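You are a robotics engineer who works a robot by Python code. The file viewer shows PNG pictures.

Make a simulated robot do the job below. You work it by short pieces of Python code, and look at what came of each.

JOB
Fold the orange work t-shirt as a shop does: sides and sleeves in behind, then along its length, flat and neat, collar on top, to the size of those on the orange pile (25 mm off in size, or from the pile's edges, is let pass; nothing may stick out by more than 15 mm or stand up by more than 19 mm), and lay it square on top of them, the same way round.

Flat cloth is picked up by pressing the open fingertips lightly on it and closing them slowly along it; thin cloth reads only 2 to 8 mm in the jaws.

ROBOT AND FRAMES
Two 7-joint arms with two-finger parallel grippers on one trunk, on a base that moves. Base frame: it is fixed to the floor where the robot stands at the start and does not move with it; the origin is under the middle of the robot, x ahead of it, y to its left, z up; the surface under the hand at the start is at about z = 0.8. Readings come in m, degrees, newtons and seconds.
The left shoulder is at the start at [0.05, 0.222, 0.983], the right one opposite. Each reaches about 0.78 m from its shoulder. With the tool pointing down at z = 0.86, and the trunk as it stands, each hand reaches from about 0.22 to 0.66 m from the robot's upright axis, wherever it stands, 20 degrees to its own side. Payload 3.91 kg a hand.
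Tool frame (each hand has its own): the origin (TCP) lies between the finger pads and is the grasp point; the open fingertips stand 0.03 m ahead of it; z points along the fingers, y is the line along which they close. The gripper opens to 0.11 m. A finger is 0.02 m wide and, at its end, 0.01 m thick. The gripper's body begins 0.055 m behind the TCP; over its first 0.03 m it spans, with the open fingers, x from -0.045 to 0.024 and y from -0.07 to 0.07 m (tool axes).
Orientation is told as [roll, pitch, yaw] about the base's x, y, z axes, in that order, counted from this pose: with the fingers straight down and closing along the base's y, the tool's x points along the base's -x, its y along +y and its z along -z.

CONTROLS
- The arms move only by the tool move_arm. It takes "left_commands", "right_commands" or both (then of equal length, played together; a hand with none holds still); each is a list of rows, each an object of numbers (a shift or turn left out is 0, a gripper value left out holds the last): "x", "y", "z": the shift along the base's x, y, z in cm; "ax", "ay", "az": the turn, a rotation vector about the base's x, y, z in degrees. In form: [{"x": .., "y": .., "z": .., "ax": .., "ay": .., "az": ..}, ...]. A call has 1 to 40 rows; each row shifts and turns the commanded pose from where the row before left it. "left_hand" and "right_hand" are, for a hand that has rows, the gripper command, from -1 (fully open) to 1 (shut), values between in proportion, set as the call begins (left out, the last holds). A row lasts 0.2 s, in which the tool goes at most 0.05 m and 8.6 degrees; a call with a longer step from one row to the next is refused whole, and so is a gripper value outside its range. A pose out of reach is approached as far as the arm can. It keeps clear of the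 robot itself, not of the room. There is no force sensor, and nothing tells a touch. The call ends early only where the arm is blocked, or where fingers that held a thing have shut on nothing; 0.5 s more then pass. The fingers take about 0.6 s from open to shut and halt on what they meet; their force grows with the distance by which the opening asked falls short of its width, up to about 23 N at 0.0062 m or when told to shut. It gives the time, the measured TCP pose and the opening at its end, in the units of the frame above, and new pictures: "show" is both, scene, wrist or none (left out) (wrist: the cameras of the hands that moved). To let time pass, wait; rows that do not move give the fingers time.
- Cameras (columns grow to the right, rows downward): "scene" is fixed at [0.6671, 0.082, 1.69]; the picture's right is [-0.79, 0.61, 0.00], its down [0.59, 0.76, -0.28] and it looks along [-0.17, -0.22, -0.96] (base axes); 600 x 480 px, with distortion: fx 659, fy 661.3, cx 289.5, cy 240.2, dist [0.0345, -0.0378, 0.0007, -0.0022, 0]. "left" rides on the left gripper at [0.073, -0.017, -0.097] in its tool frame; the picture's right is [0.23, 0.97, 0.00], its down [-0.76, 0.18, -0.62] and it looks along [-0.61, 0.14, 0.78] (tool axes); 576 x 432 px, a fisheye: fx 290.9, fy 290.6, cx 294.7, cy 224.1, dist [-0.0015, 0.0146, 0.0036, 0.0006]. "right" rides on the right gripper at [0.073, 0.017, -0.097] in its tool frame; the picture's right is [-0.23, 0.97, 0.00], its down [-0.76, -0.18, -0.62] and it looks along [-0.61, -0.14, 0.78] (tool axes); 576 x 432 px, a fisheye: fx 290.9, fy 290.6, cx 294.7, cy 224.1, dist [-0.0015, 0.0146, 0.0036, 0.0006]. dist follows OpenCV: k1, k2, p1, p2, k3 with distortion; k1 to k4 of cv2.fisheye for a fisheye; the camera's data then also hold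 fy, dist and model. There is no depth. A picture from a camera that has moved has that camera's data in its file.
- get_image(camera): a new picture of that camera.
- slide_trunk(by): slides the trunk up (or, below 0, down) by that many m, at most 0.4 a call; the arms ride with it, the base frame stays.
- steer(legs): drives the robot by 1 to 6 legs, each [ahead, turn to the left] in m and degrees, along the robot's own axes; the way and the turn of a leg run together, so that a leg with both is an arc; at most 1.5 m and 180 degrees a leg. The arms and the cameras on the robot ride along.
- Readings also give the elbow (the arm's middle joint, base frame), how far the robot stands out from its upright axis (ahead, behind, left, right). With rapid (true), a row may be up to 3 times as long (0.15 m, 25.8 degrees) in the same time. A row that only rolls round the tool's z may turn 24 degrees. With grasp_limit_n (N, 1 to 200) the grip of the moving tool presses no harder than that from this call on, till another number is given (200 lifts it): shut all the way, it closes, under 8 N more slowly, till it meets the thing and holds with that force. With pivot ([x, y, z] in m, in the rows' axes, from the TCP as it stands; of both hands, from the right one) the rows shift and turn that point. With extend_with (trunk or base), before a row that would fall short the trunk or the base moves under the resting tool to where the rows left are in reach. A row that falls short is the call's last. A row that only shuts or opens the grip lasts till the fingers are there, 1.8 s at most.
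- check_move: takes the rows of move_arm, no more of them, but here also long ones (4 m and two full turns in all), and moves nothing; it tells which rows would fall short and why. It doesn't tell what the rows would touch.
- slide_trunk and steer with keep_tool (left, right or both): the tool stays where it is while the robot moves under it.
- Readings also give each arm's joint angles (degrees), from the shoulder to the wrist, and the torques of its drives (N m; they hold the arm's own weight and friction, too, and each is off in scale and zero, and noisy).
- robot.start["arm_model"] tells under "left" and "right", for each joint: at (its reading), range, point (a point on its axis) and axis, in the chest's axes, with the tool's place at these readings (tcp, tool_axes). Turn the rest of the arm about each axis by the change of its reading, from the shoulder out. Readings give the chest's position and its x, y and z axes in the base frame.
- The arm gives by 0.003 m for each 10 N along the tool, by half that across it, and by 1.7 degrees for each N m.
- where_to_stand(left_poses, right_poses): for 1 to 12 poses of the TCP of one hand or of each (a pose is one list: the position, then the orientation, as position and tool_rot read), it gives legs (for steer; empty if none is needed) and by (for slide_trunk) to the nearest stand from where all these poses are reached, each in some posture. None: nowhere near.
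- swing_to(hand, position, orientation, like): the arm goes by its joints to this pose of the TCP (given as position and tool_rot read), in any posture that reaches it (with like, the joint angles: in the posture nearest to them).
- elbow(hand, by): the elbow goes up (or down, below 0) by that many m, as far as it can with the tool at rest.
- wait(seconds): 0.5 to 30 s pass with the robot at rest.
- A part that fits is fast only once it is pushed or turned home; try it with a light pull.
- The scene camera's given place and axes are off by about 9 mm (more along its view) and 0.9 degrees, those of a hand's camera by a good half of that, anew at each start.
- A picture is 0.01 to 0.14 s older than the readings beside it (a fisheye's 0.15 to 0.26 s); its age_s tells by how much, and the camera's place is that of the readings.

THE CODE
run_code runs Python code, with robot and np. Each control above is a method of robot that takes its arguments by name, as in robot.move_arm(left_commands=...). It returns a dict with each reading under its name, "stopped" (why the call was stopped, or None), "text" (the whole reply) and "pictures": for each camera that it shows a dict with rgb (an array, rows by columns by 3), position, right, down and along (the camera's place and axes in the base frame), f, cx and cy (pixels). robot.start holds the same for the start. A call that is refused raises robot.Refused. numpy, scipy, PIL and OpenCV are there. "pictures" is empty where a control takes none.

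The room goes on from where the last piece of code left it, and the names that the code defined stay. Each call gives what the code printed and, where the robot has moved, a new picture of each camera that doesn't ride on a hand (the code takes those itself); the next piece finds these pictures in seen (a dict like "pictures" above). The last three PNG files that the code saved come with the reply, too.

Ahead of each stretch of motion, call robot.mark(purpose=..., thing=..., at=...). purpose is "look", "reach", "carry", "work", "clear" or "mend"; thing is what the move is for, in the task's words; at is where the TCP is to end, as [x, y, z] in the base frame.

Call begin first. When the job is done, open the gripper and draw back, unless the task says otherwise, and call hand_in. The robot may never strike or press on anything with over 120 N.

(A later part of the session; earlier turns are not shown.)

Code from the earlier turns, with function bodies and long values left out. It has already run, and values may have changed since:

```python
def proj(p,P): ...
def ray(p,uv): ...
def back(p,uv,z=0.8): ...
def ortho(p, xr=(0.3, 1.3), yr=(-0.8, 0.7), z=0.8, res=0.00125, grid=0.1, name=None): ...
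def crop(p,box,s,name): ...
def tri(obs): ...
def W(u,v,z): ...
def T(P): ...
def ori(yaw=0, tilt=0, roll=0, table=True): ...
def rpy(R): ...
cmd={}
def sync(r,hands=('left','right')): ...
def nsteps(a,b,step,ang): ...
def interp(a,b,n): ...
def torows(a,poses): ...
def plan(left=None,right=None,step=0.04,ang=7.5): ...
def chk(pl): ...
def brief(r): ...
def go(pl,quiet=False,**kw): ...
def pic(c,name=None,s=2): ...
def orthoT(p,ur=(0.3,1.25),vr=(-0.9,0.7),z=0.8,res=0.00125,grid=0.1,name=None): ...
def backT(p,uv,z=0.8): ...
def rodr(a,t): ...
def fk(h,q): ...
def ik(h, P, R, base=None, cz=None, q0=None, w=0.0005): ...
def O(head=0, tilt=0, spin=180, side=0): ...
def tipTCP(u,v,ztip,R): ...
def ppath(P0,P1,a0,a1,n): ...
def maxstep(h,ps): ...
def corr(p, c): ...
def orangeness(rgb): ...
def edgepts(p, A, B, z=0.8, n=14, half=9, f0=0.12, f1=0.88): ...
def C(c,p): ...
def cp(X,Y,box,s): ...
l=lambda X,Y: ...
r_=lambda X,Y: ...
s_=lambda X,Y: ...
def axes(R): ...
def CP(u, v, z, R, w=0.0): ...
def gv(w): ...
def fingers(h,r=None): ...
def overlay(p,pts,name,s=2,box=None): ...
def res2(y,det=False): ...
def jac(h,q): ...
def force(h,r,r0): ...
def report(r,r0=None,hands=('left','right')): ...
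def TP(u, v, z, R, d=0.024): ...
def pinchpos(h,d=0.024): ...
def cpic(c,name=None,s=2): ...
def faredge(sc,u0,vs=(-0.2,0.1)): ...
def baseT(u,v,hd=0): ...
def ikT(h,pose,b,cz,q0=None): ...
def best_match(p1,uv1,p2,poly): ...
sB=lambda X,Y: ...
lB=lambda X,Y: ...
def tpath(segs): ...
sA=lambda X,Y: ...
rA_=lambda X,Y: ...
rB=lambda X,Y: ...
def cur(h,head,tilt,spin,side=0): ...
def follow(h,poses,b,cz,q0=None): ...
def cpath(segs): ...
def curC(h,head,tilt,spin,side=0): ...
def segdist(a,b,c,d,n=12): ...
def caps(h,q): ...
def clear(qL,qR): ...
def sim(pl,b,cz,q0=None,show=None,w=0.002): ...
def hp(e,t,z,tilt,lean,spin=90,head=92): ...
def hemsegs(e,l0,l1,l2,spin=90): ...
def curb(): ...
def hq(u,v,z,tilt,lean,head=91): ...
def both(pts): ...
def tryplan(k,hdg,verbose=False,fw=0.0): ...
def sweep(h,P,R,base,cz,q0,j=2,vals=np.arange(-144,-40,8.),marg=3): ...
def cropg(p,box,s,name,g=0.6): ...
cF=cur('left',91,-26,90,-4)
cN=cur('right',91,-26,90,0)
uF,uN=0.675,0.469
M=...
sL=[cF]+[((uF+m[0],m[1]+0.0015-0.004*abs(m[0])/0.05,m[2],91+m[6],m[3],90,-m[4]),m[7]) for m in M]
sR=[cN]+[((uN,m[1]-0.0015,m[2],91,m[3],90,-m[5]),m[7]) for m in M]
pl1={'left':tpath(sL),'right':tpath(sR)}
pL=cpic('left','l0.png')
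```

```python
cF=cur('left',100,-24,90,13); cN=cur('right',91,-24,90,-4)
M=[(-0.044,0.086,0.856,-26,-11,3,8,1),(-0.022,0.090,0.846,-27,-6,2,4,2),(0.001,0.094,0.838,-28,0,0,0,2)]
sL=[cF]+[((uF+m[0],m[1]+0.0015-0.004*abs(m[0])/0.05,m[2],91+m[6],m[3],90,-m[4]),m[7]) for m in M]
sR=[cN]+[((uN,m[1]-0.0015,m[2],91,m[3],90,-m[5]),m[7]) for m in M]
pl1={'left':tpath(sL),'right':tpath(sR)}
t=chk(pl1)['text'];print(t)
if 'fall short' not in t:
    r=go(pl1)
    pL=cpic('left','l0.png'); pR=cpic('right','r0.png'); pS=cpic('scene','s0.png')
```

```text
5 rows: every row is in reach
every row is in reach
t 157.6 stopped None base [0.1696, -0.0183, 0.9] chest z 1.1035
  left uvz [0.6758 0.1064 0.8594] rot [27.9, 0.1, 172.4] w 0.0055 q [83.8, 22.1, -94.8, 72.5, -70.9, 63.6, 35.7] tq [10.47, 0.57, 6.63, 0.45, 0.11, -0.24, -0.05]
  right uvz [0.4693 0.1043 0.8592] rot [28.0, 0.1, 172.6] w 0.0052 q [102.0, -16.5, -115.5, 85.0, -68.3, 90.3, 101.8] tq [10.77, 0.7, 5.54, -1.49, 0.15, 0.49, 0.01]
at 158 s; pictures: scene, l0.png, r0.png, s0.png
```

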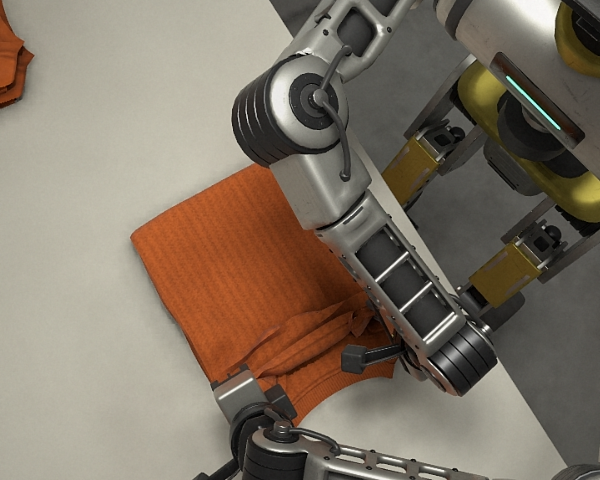

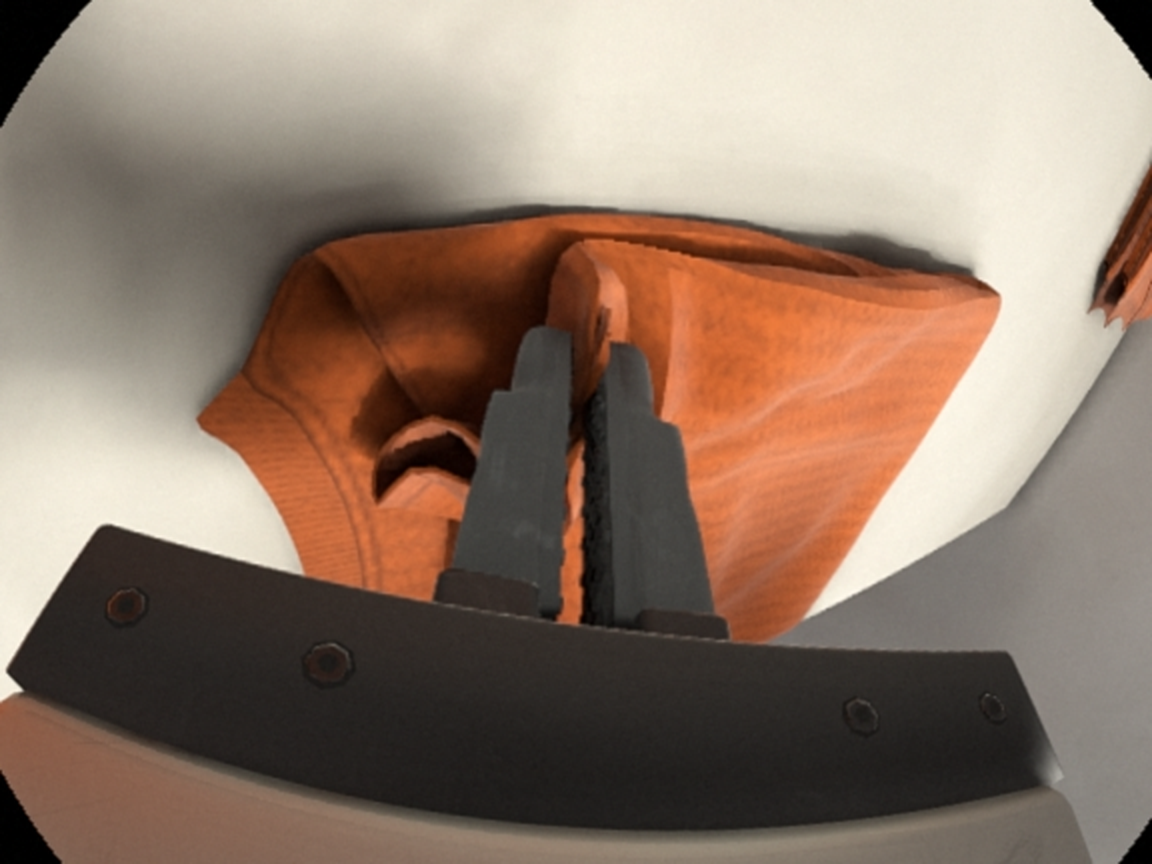

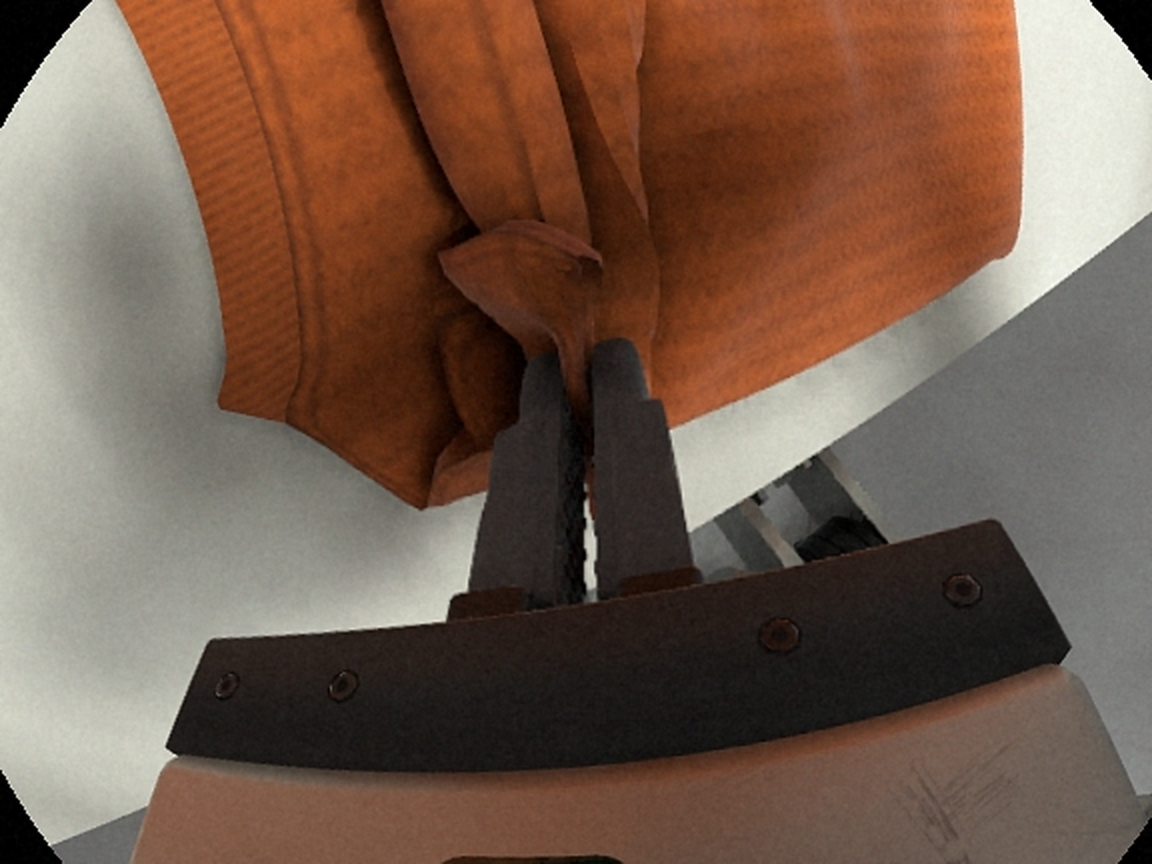

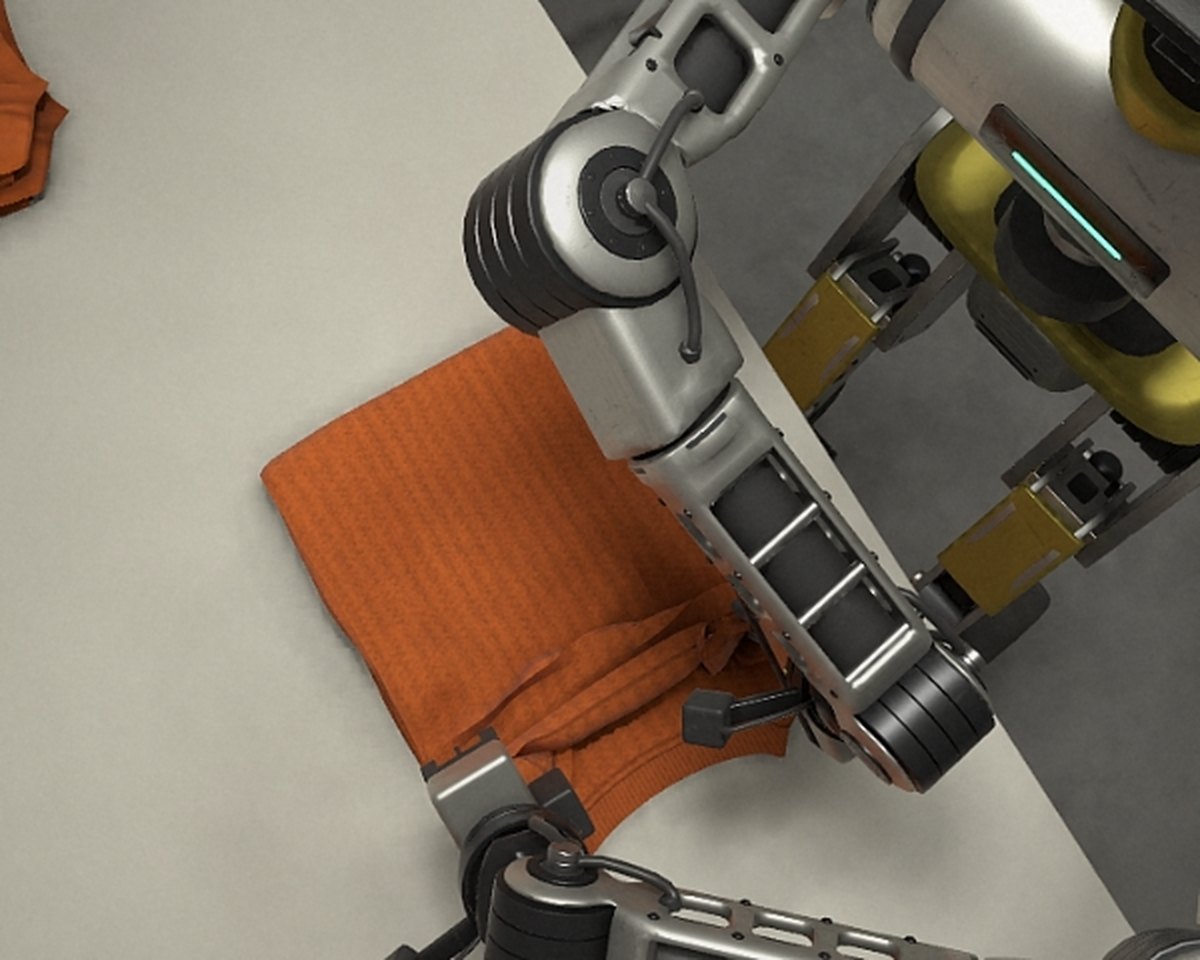

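```python
orthoT(pS,(0.35,0.85),(-0.3,0.25),0.815,0.0007,0.05,'o3.png')
orthoT(pL,(0.35,0.85),(-0.3,0.25),0.82,0.0007,0.05,'o1.png');orthoT(pR,(0.35,0.85),(-0.3,0.25),0.82,0.0007,0.05,'o2.png')
for uv in [(378,500),(430,420),(583,242)]:
    print(uv,[backT(pL,(uv[0]/2,uv[1]/2),z).round(3).tolist()[0] for z in (0.805,0.82,0.835)])
```

```text
(378, 500) [[0.614, 0.133, 0.805], [0.629, 0.136, 0.82], [0.644, 0.139, 0.835]]
(430, 420) [[0.643, 0.118, 0.805], [0.654, 0.123, 0.82], [0.666, 0.128, 0.835]]
(583, 242) [[0.697, 0.082, 0.805], [0.702, 0.091, 0.82], [0.707, 0.101, 0.835]]
at 158 s; pictures: o3.png, o1.png, o2.png
```

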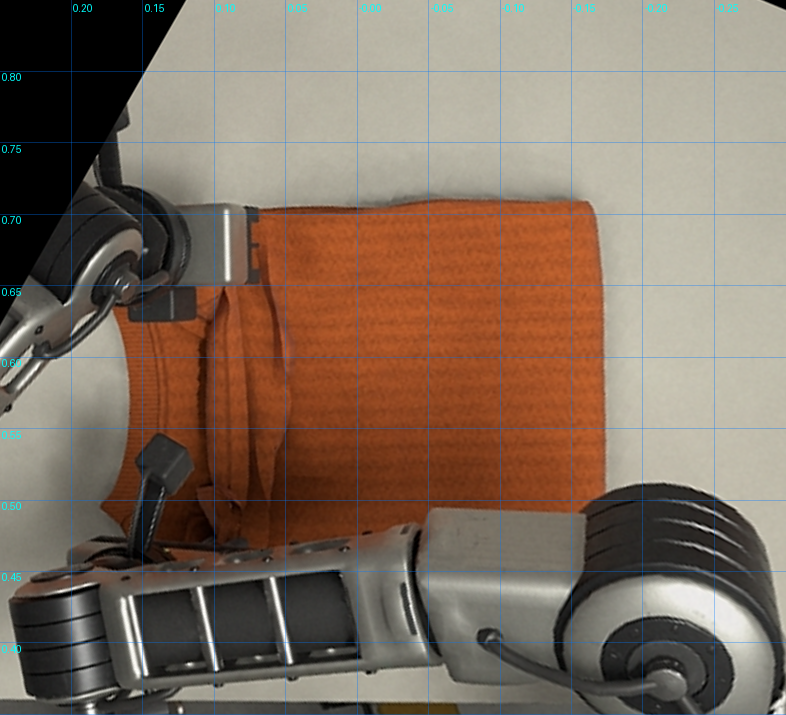

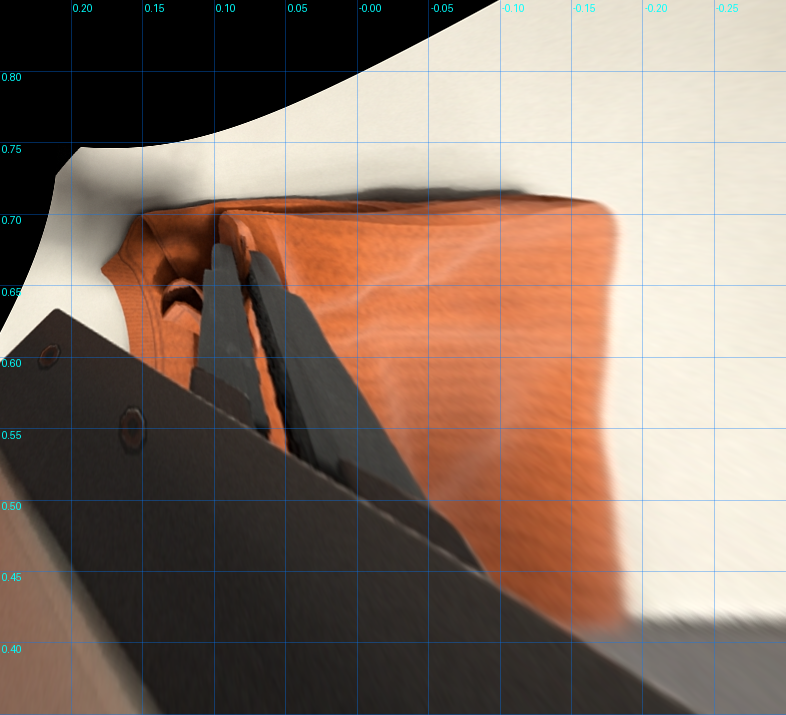

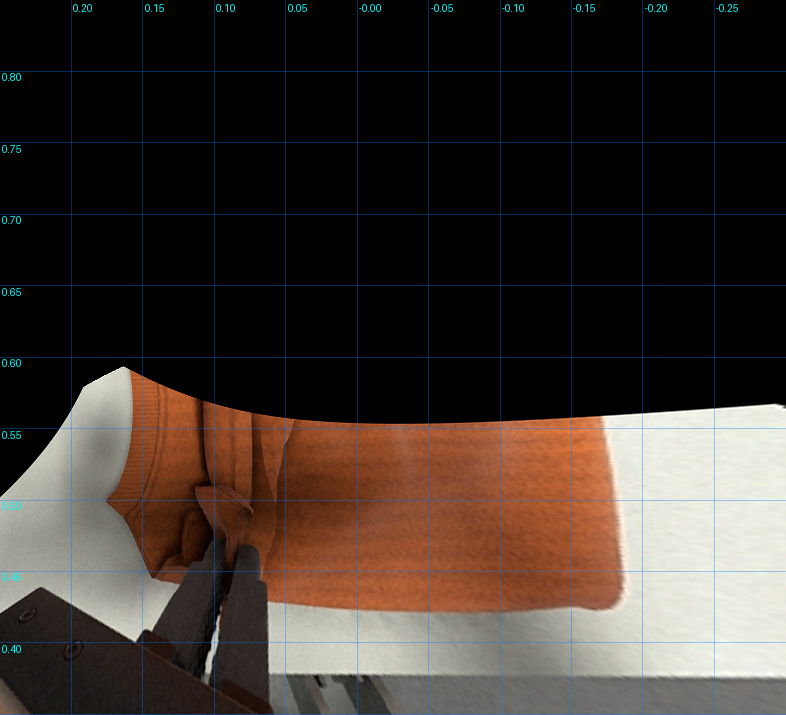

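```python
cF=cur('left',91,-28,90,0); cN=cur('right',91,-28,90,0)
A={'left':tpath([cF,((0.677,0.095,0.827,91,-38,90,0),2)]),'right':tpath([cN,((0.470,0.092,0.826,91,-34,90,0),2)])}
B={'left':tpath([(0.677,0.095,0.827,91,-38,90,0),((0.677,0.138,0.824,91,-30,90,0),6),((0.675,0.15,0.875,91,-15,90,3),3)]),
   'right':tpath([(0.470,0.092,0.826,91,-34,90,0),((0.470,0.134,0.822,91,-22,90,0),6),((0.472,0.146,0.875,91,-8,90,0),3)])}
full={h:A[h]+B[h] for h in A}
q=sim(full,*curb())
t=chk(full)['text'];print(t)
```

```text
0 L [81, 23, -92, 71, -68, 62, 31] (0.0, 0.0) [0.44, 0.38, 1.06] R [101, -18, -117, 83, -68, 92, 101] (0.0, 0.0) [0.51, -0.05, 1.15] (np.float64(0.035), 'fore', 'fore')
1 L [77, 24, -90, 70, -65, 61, 26] (0.0, 0.0) [0.44, 0.38, 1.04] R [99, -20, -119, 79, -67, 94, 100] (0.0, 0.0) [0.51, -0.04, 1.14] (np.float64(0.029), 'fore', 'fore')
2 L [78, 25, -90, 70, -66, 61, 27] (0.0, 0.0) [0.43, 0.39, 1.05] R [99, -20, -118, 79, -68, 93, 100] (0.0, 0.0) [0.5, -0.04, 1.14] (np.float64(0.034), 'fore', 'fore')
3 L [78, 25, -91, 70, -67, 62, 27] (0.0, 0.0) [0.43, 0.39, 1.05] R [99, -20, -117, 79, -68, 92, 100] (0.0, 0.0) [0.5, -0.04, 1.14] (np.float64(0.032), 'fore', 'fore')
4 L [79, 25, -91, 70, -67, 63, 27] (0.0, 0.0) [0.43, 0.39, 1.05] R [99, -20, -117, 79, -69, 90, 100] (0.0, 0.0) [0.5, -0.04, 1.14] (np.float64(0.034), 'fore', 'fore')
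5 L [80, 26, -92, 70, -68, 63, 28] (0.0, 0.0) [0.43, 0.39, 1.05] R [99, -19, -116, 79, -69, 89, 100] (0.0, 0.0) [0.51, -0.05, 1.14] (np.float64(0.037), 'fore', 'fore')
6 L [80, 26, -92, 70, -68, 64, 28] (0.0, 0.0) [0.43, 0.39, 1.05] R [99, -19, -116, 79, -70, 88, 100] (0.0, 0.0) [0.51, -0.05, 1.14] (np.float64(0.037), 'fore', 'fore')
7 L [81, 26, -93, 71, -69, 64, 28] (0.0, 0.0) [0.43, 0.39, 1.06] R [99, -19, -115, 80, -71, 86, 101] (0.0, 0.0) [0.51, -0.05, 1.14] (np.float64(0.038), 'fore', 'fore')
8 L [85, 25, -95, 71, -70, 68, 32] (0.0, 0.0) [0.44, 0.39, 1.08] R [102, -15, -112, 84, -71, 84, 102] (0.0, 0.0) [0.52, -0.06, 1.15] (np.float64(0.042), 'fore', 'fore')
9 L [89, 23, -97, 71, -71, 72, 35] (0.0, 0.0) [0.44, 0.38, 1.1] R [104, -12, -109, 88, -72, 81, 103] (0.0, 0.0) [0.52, -0.08, 1.17] (np.float64(0.045), 'fore', 'fore')
10 L [92, 21, -98, 70, -72, 77, 37] (0.0, 0.0) [0.45, 0.37, 1.11] R [105, -9, -107, 92, -72, 79, 104] (0.0, 0.0) [0.52, -0.09, 1.17] (np.float64(0.051), 'fore', 'fore')
11 rows: every row is in reach
every row is in reach
at 158 s; pictures: scene
```

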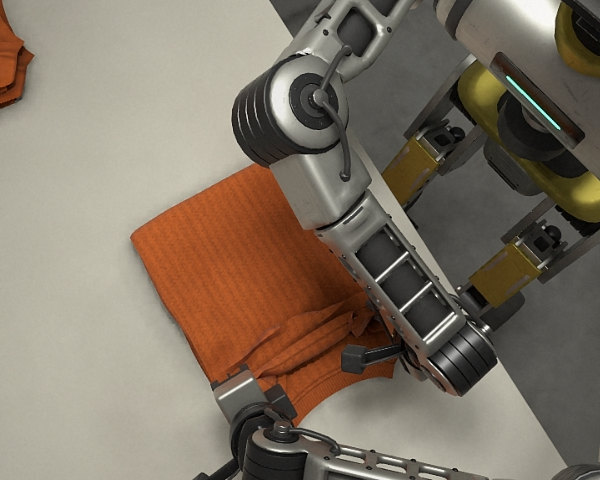

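```python
robot.mark(purpose="work",thing="fold the hem of the t-shirt up to the shoulders",at=[float(x) for x in A['left'][-1][0]])
r=go(A,quiet=True)
robot.mark(purpose="clear",thing="hem of the t-shirt",at=[float(x) for x in B['left'][-1][0]])
r=go({h:[cmd[h]] for h in cmd},left_hand=gv(0.0125),right_hand=gv(0.0125),quiet=True)
r=go({h:p[:4] for h,p in B.items()}); report(r)
pL=cpic('left','l0.png'); pR=cpic('right','r0.png'); pS=cpic('scene','s0.png')
```

```text
t 160.5 stopped None base [0.1696, -0.0184, 0.9] chest z 1.104
  left uvz [0.6765 0.1363 0.8457] rot [32.7, 0.2, 172.4] w 0.0125 q [79.6, 26.8, -91.9, 71.5, -67.8, 62.7, 27.6] tq [10.6, -0.54, 6.81, 0.07, 0.26, 0.01, -0.18]
  right uvz [0.4699 0.1313 0.8454] rot [26.0, -0.2, 172.6] w 0.0122 q [96.4, -19.3, -113.4, 78.1, -72.7, 92.1, 100.7] tq [11.1, 0.75, 6.17, -1.45, -0.13, 0.31, 0.04]
left err mm [-0.2 -0.3  0.5] w 0.0125 F    right err mm [0.1 0.8 0.5] w 0.0122 F
at 160 s; pictures: scene, l0.png, r0.png, s0.png
```

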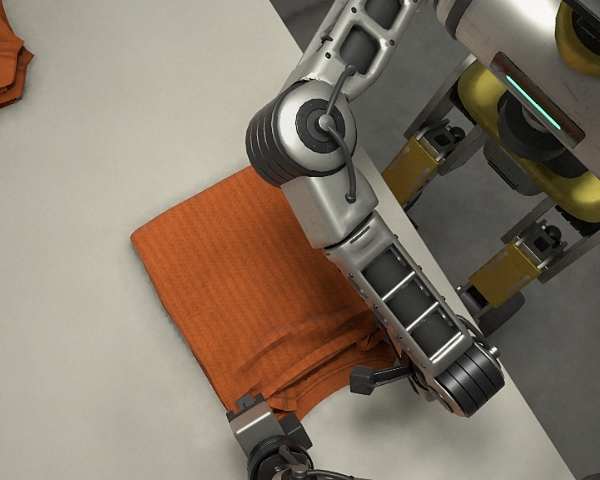

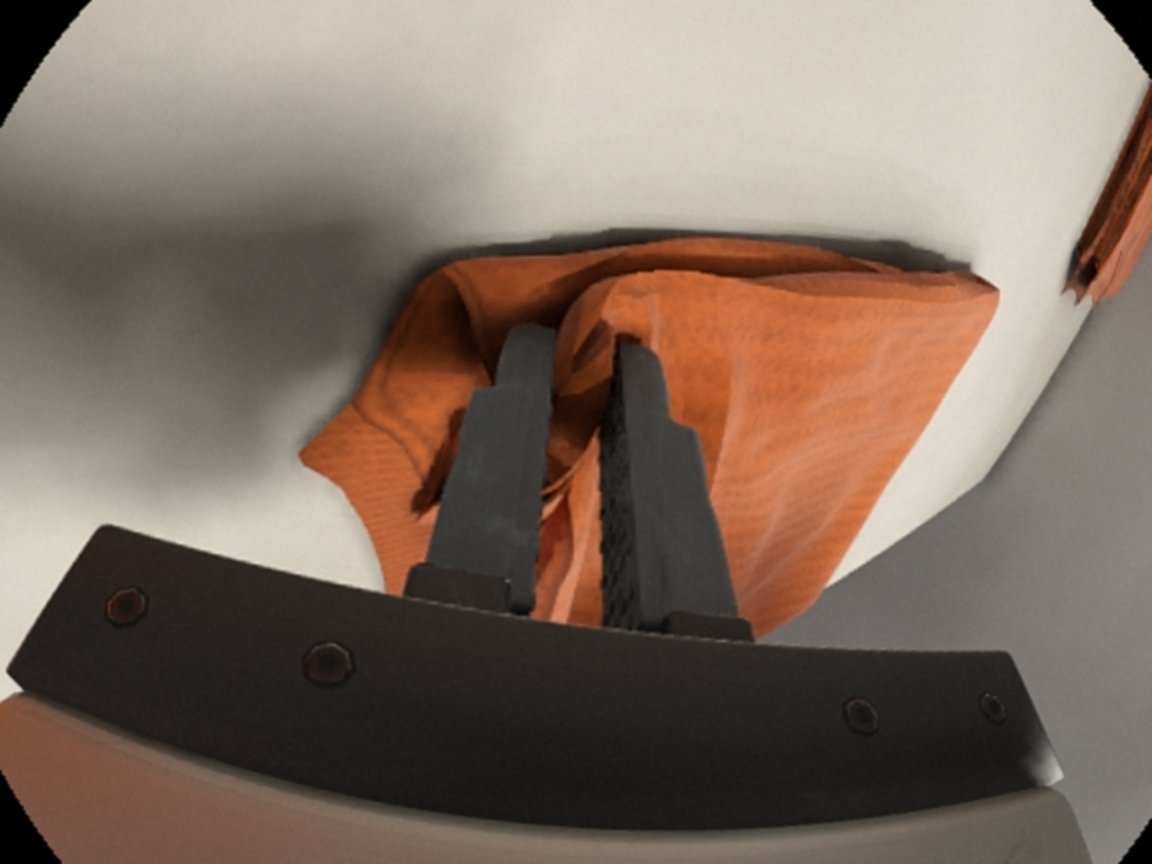

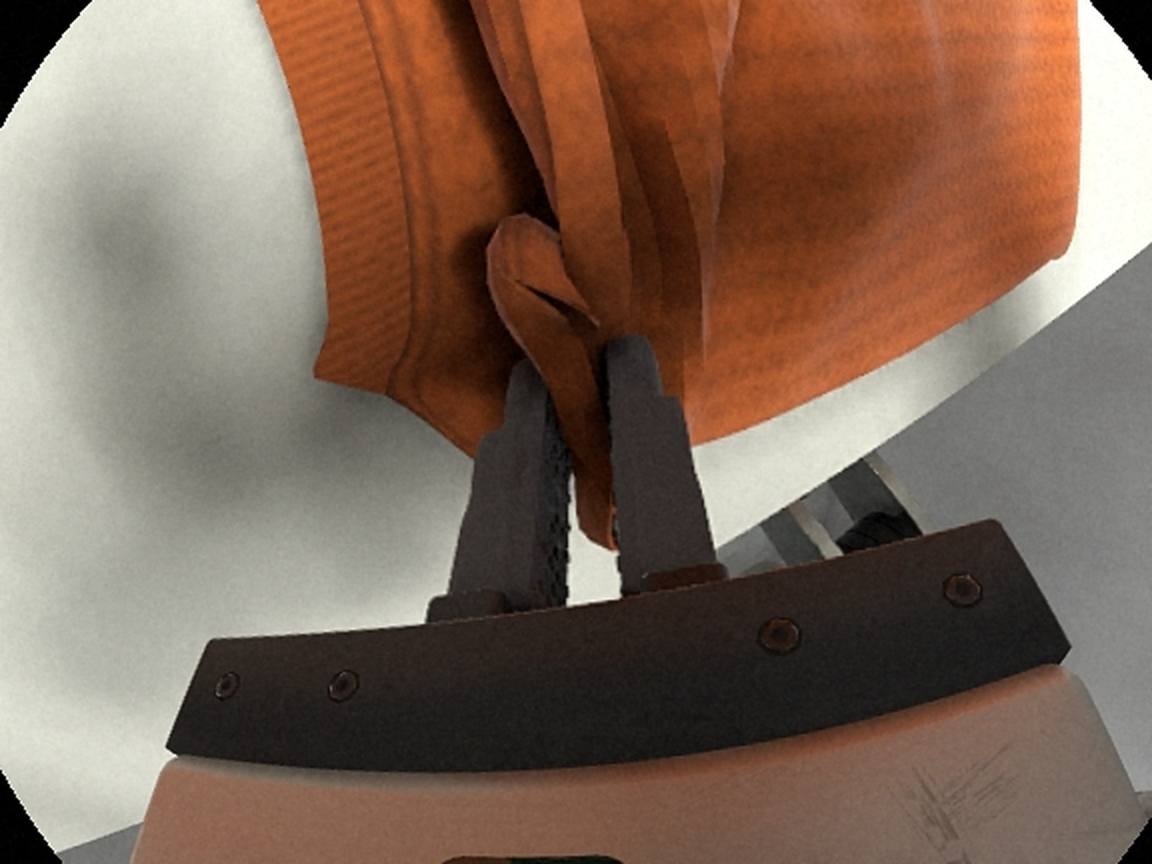

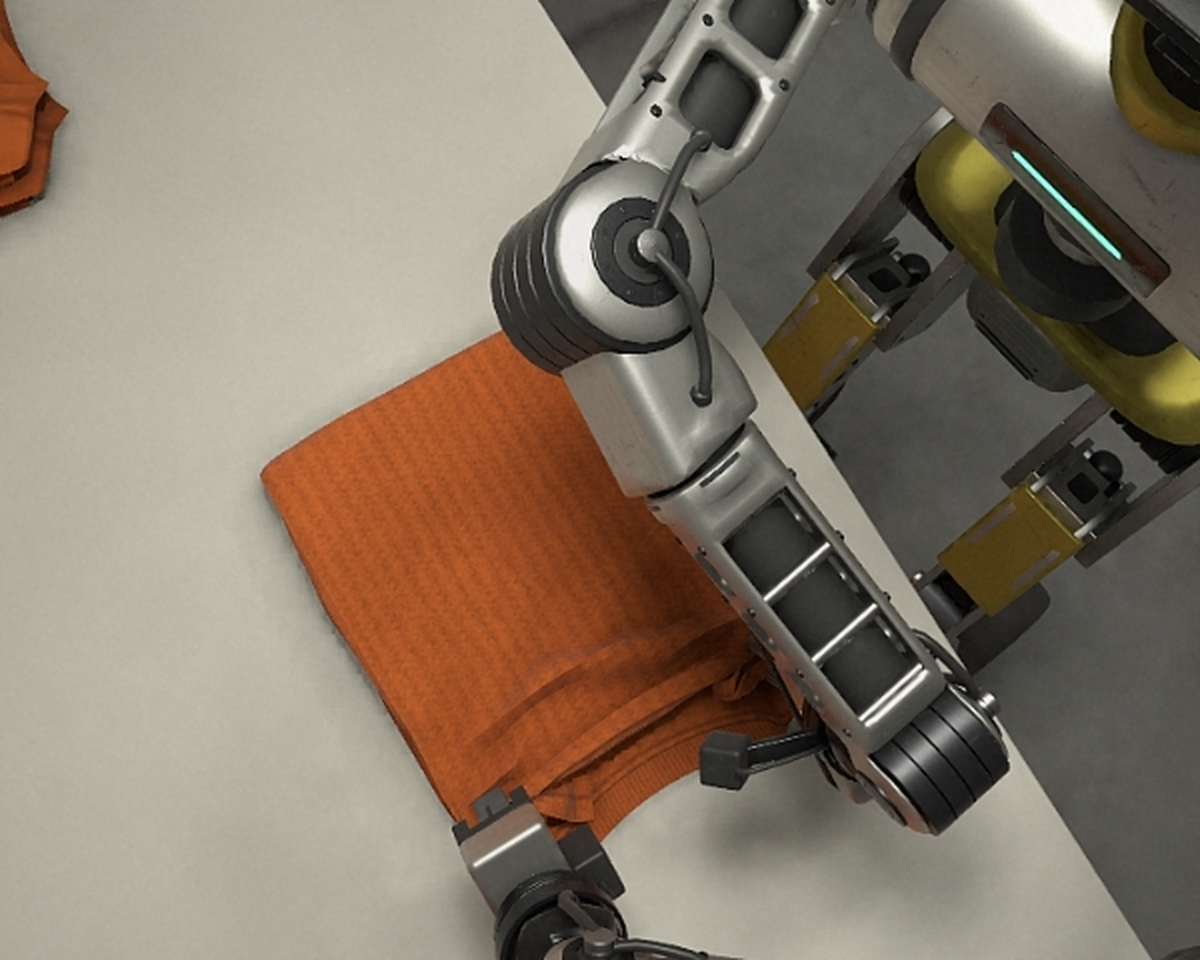

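```python
B={'left':tpath([cur('left',91,-32.7,90,0),((0.677,0.146,0.8225,91,-28,90,0),4)]),
   'right':tpath([cur('right',91,-26,90,0),((0.470,0.142,0.8205,91,-21,90,0),4)])}
t=chk(B)['text'];print(t)
if 'fall short' not in t:
    r=go(B); report(r)
    pL=cpic('left','l0.png'); pR=cpic('right','r0.png'); pS=cpic('scene','s0.png')
```

```text
4 rows: every row is in reach
every row is in reach
t 161.8 stopped None base [0.1696, -0.0184, 0.9] chest z 1.104
  left uvz [0.6771 0.1571 0.8435] rot [28.0, 0.1, 172.3] w 0.0125 q [81.4, 27.6, -93.8, 71.4, -70.2, 64.9, 28.5] tq [10.72, -0.24, 6.21, -0.24, 0.18, 0.15, -0.11]
  right uvz [0.4702 0.1509 0.8436] rot [21.0, 0.0, 172.6] w 0.0122 q [96.0, -19.6, -112.1, 77.0, -74.3, 88.6, 100.6] tq [11.15, 0.73, 6.22, -1.41, -0.04, 0.18, 0.01]
left err mm [ 0.3 -0.1 -0.2] w 0.0125 F    right err mm [0.4 0.3 0.7] w 0.0122 F
at 162 s; pictures: scene, l0.png, r0.png, s0.png
```

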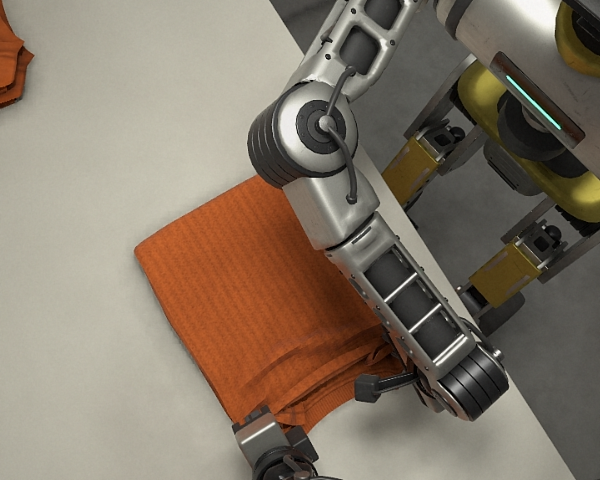

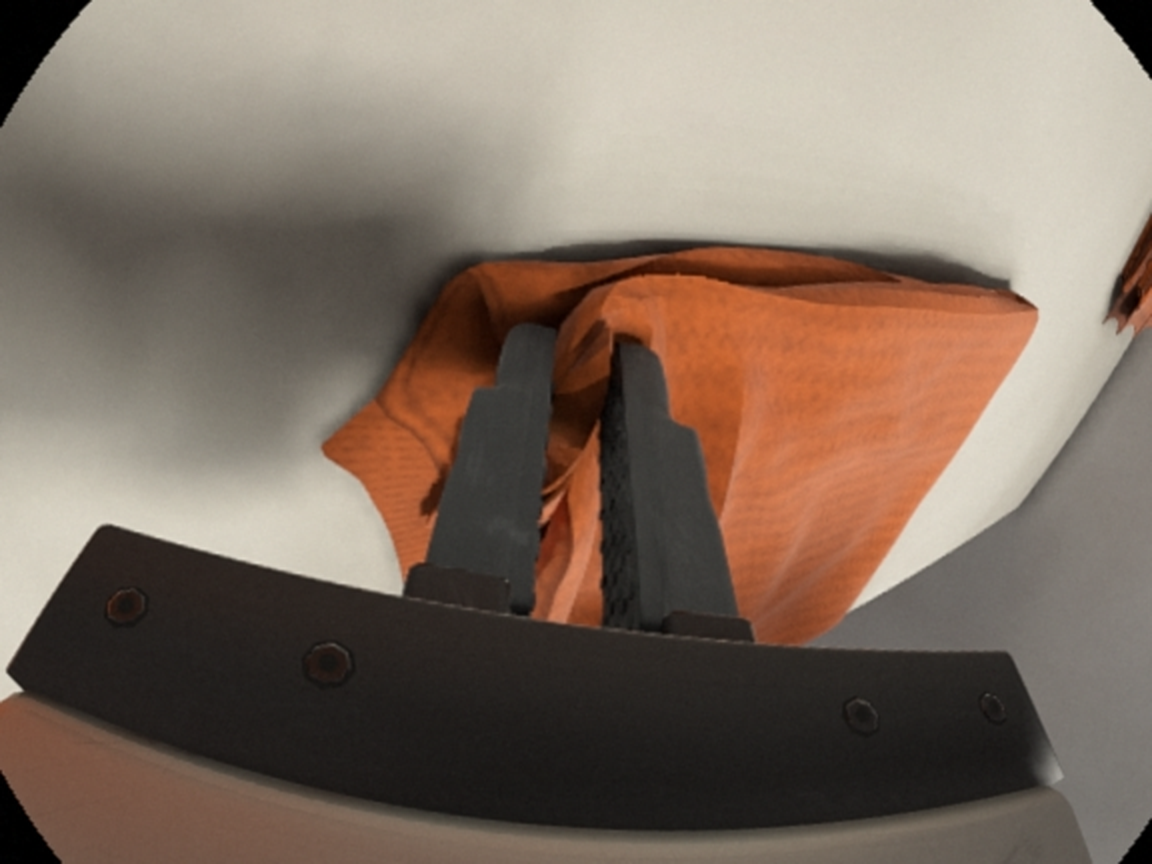

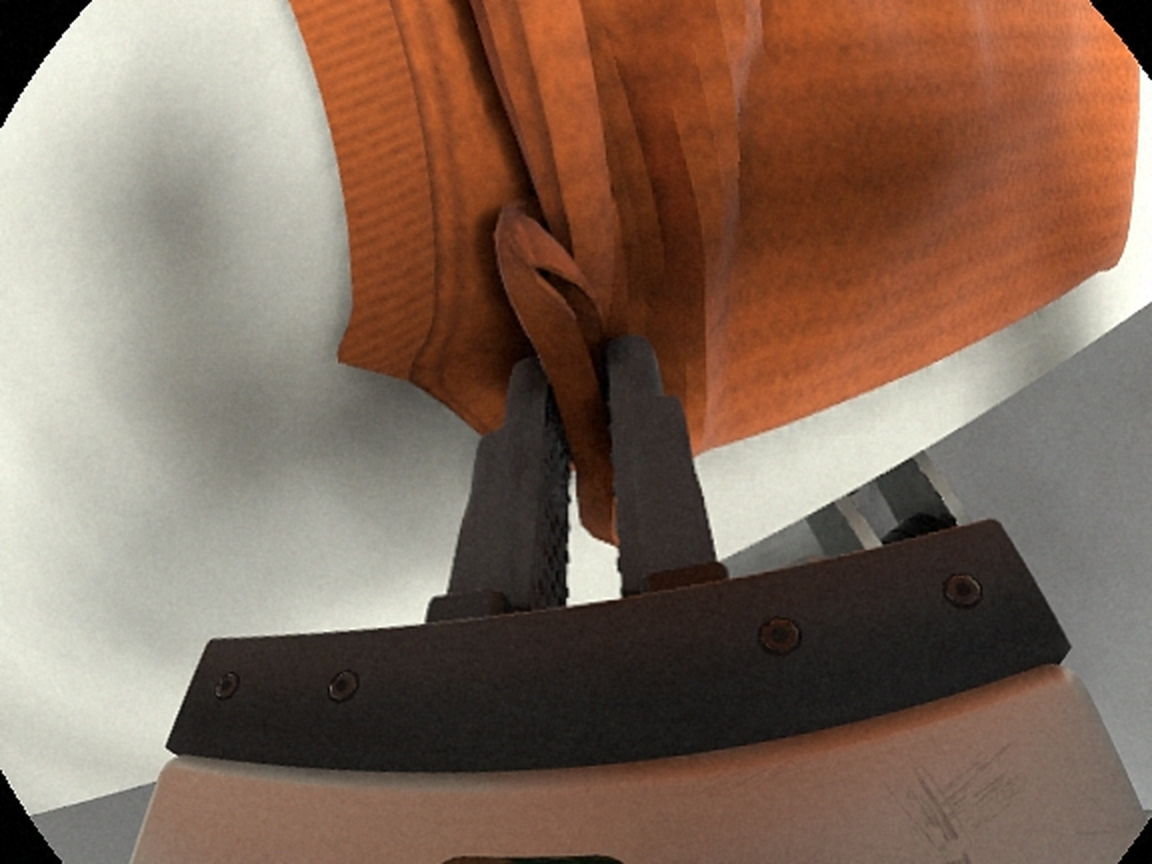

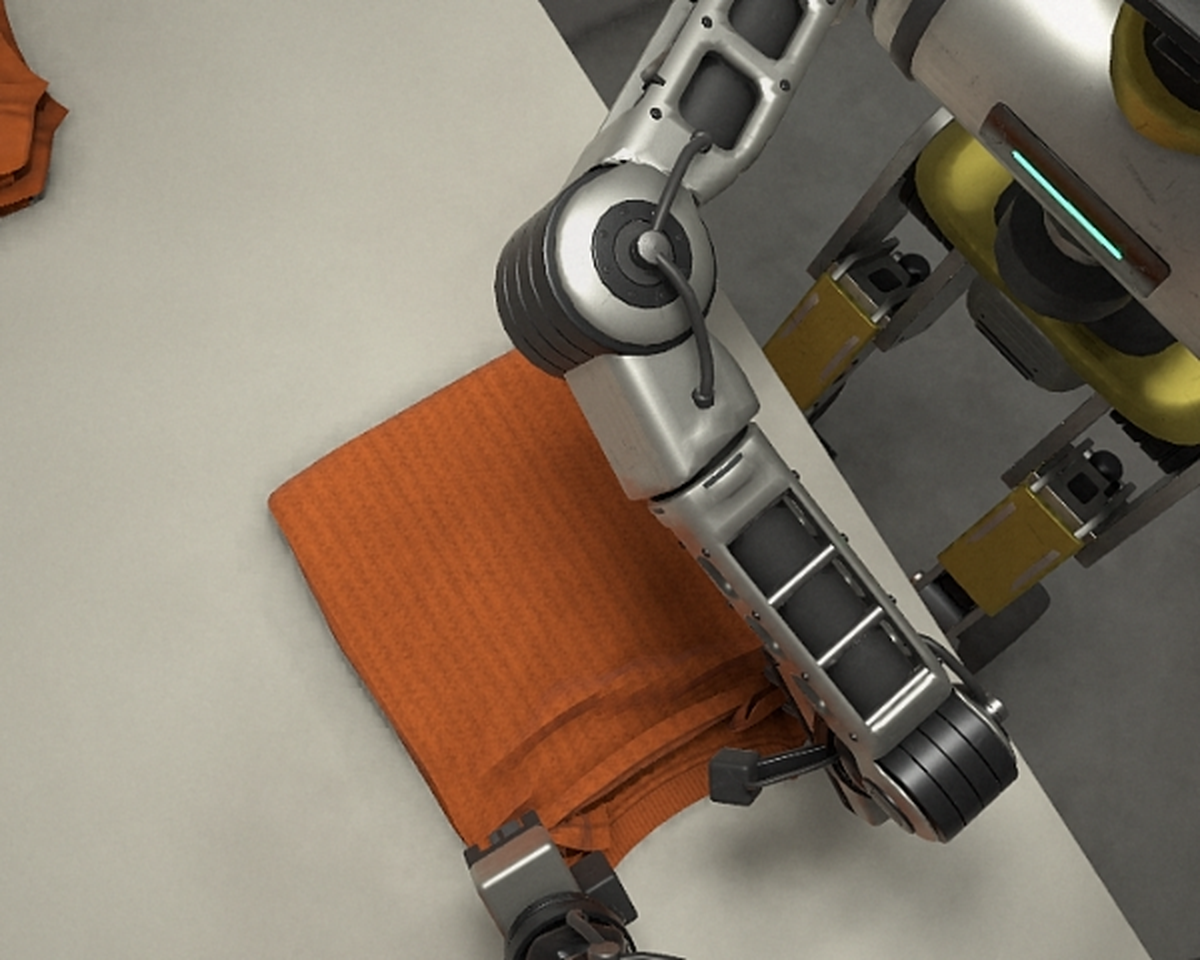

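```python
B={'left':tpath([cur('left',91,-28,90,0),((0.677,0.160,0.830,91,-25,90,0),3),((0.672,0.168,0.89,91,-8,90,-3),3)]),
   'right':tpath([cur('right',91,-21,90,0),((0.470,0.156,0.828,91,-17,90,0),3),((0.475,0.160,0.89,91,-2,90,0),3)])}
t=chk(B)['text'];print(t)
if 'fall short' not in t:
    r=go({h:[cmd[h]] for h in cmd},left_hand=gv(0.024),right_hand=gv(0.024),quiet=True)
    r=go(B); report(r)
    pL=cpic('left','l0.png'); pR=cpic('right','r0.png'); pS=cpic('scene','s0.png')
```

```text
6 rows: every row is in reach
every row is in reach
t 168.7 stopped None base [0.1696, -0.0183, 0.9] chest z 1.104
  left uvz [0.6702 0.1721 0.9141] rot [8.1, 3.0, 172.9] w 0.0237 q [96.1, 25.3, -99.8, 79.6, -79.7, 76.1, 44.8] tq [10.04, 0.19, 7.13, -1.59, 0.06, 0.09, -0.18]
  right uvz [0.4753 0.1618 0.9143] rot [1.8, 0.3, 172.6] w 0.0242 q [103.2, -6.5, -101.7, 92.7, -76.9, 78.3, 104.4] tq [10.74, 1.43, 6.58, -1.53, -0.15, -0.01, 0.04]
left err mm [-0.5  0.7  0.4] w 0.0237 F    right err mm [0.3 0.9 0.3] w 0.0242 F
at 169 s; pictures: scene, l0.png, r0.png, s0.png
```

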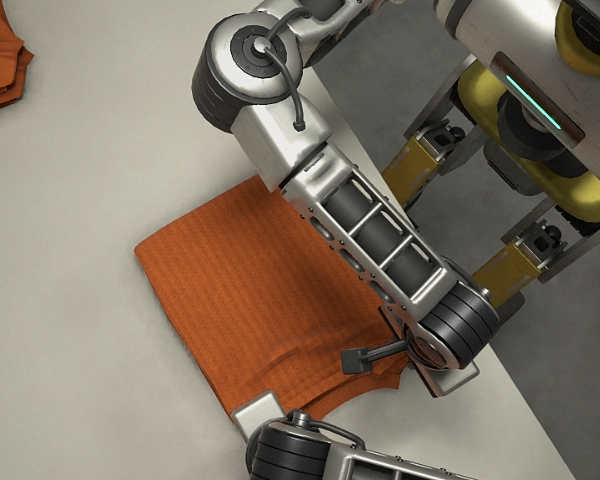

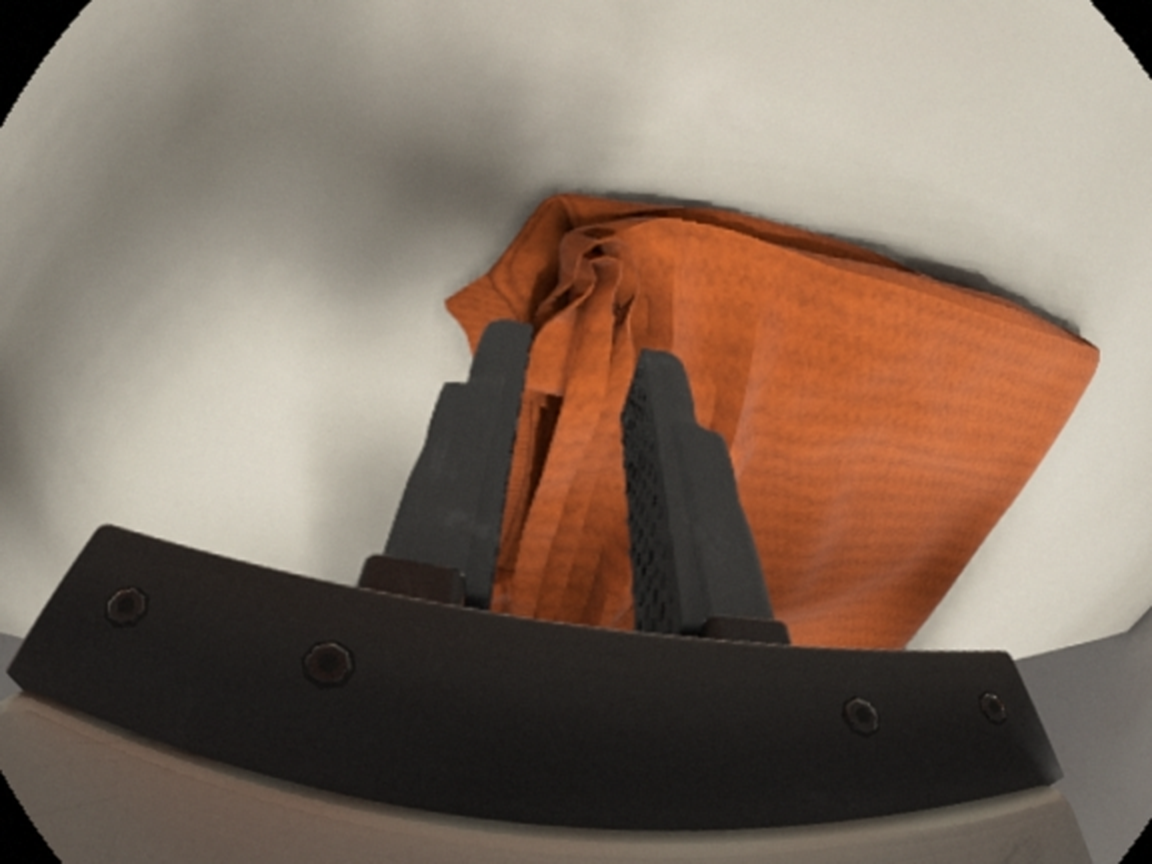

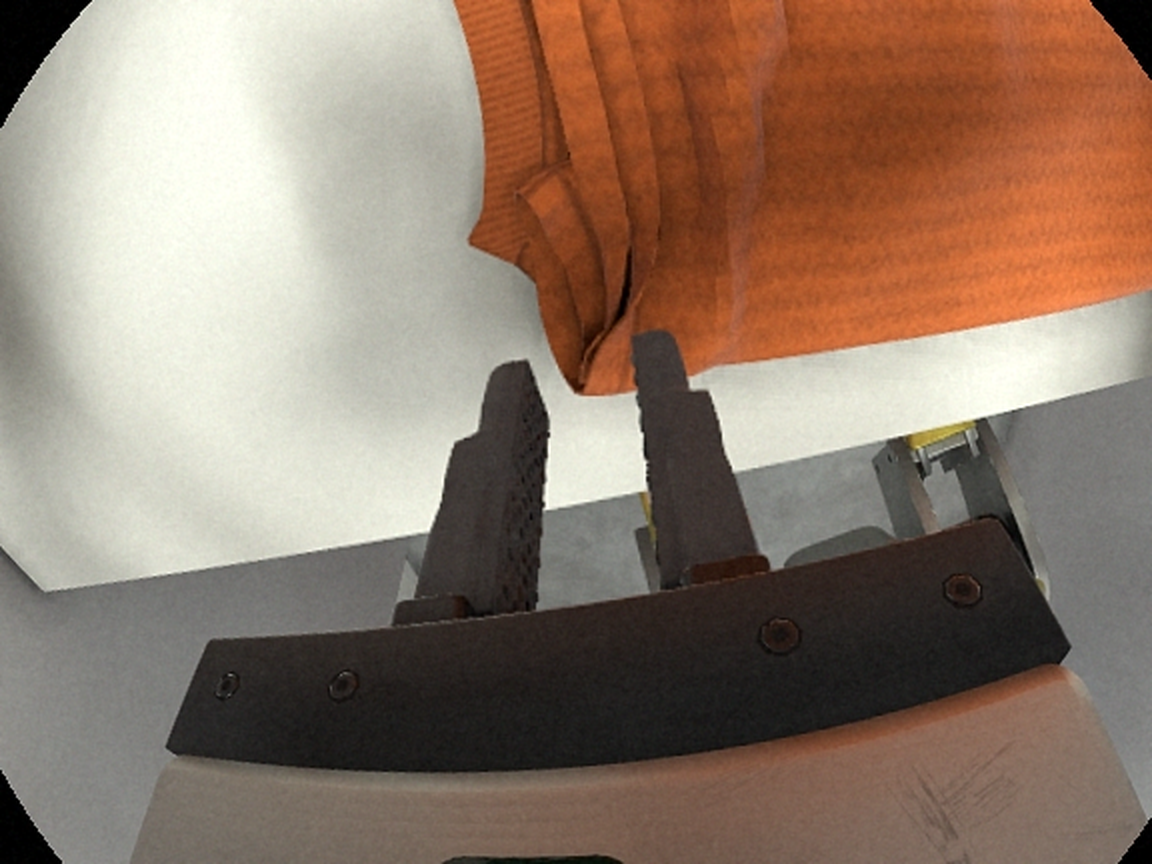

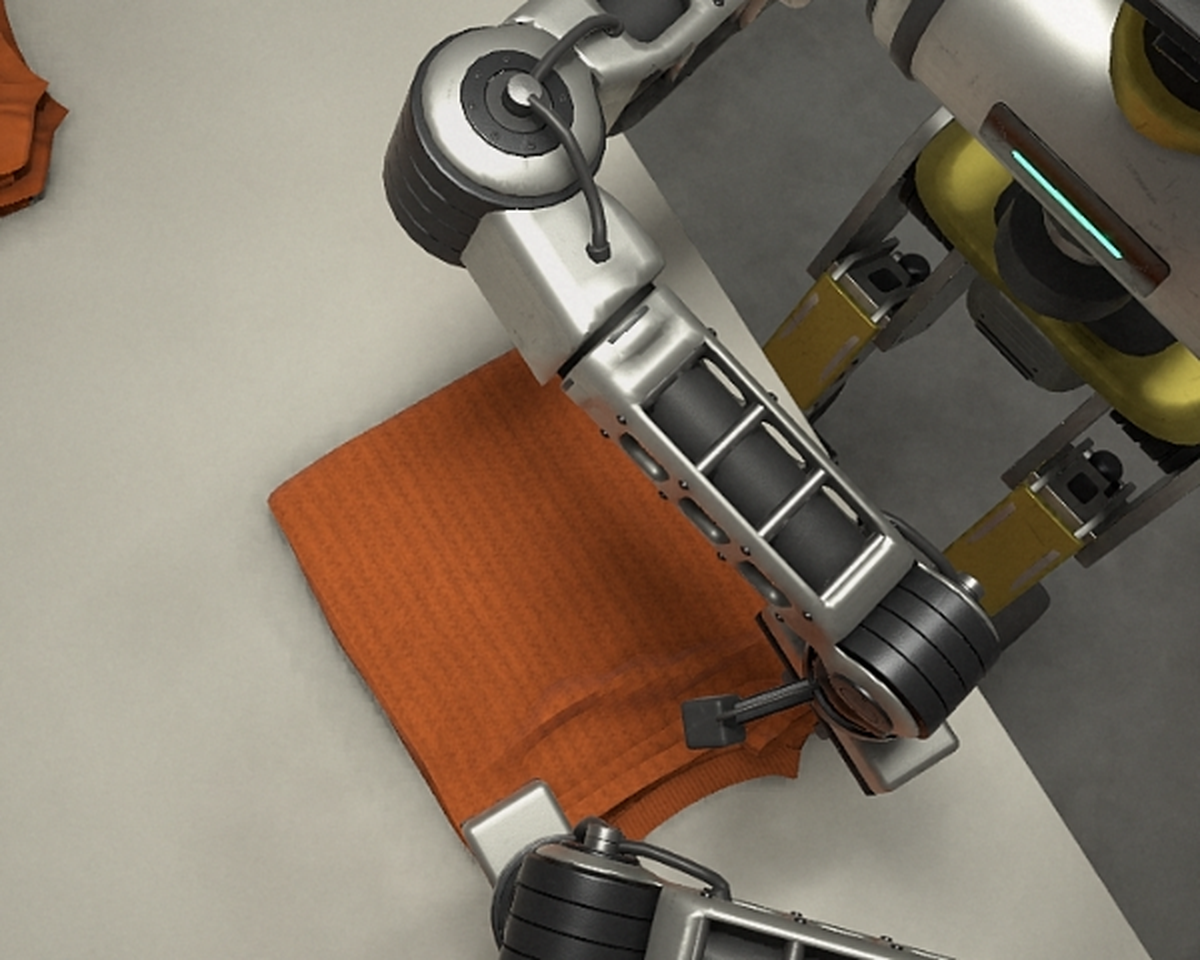

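```python
orthoT(pS,(0.38,0.78),(-0.22,0.26),0.815,0.0005,0.05,'o3.png')
orthoT(pL,(0.55,0.75),(0.02,0.24),0.815,0.00025,0.02,'o1.png');orthoT(pR,(0.40,0.60),(0.02,0.24),0.815,0.00025,0.02,'o2.png')
print(T(pL['position']),T(pR['position']))
pL_h,pR_h,pS_h=pL,pR,pS
```

```text
[0.73197307 0.19888892 1.00392667] [0.55069812 0.14905798 1.01237014]
at 169 s; pictures: o3.png, o1.png, o2.png
```

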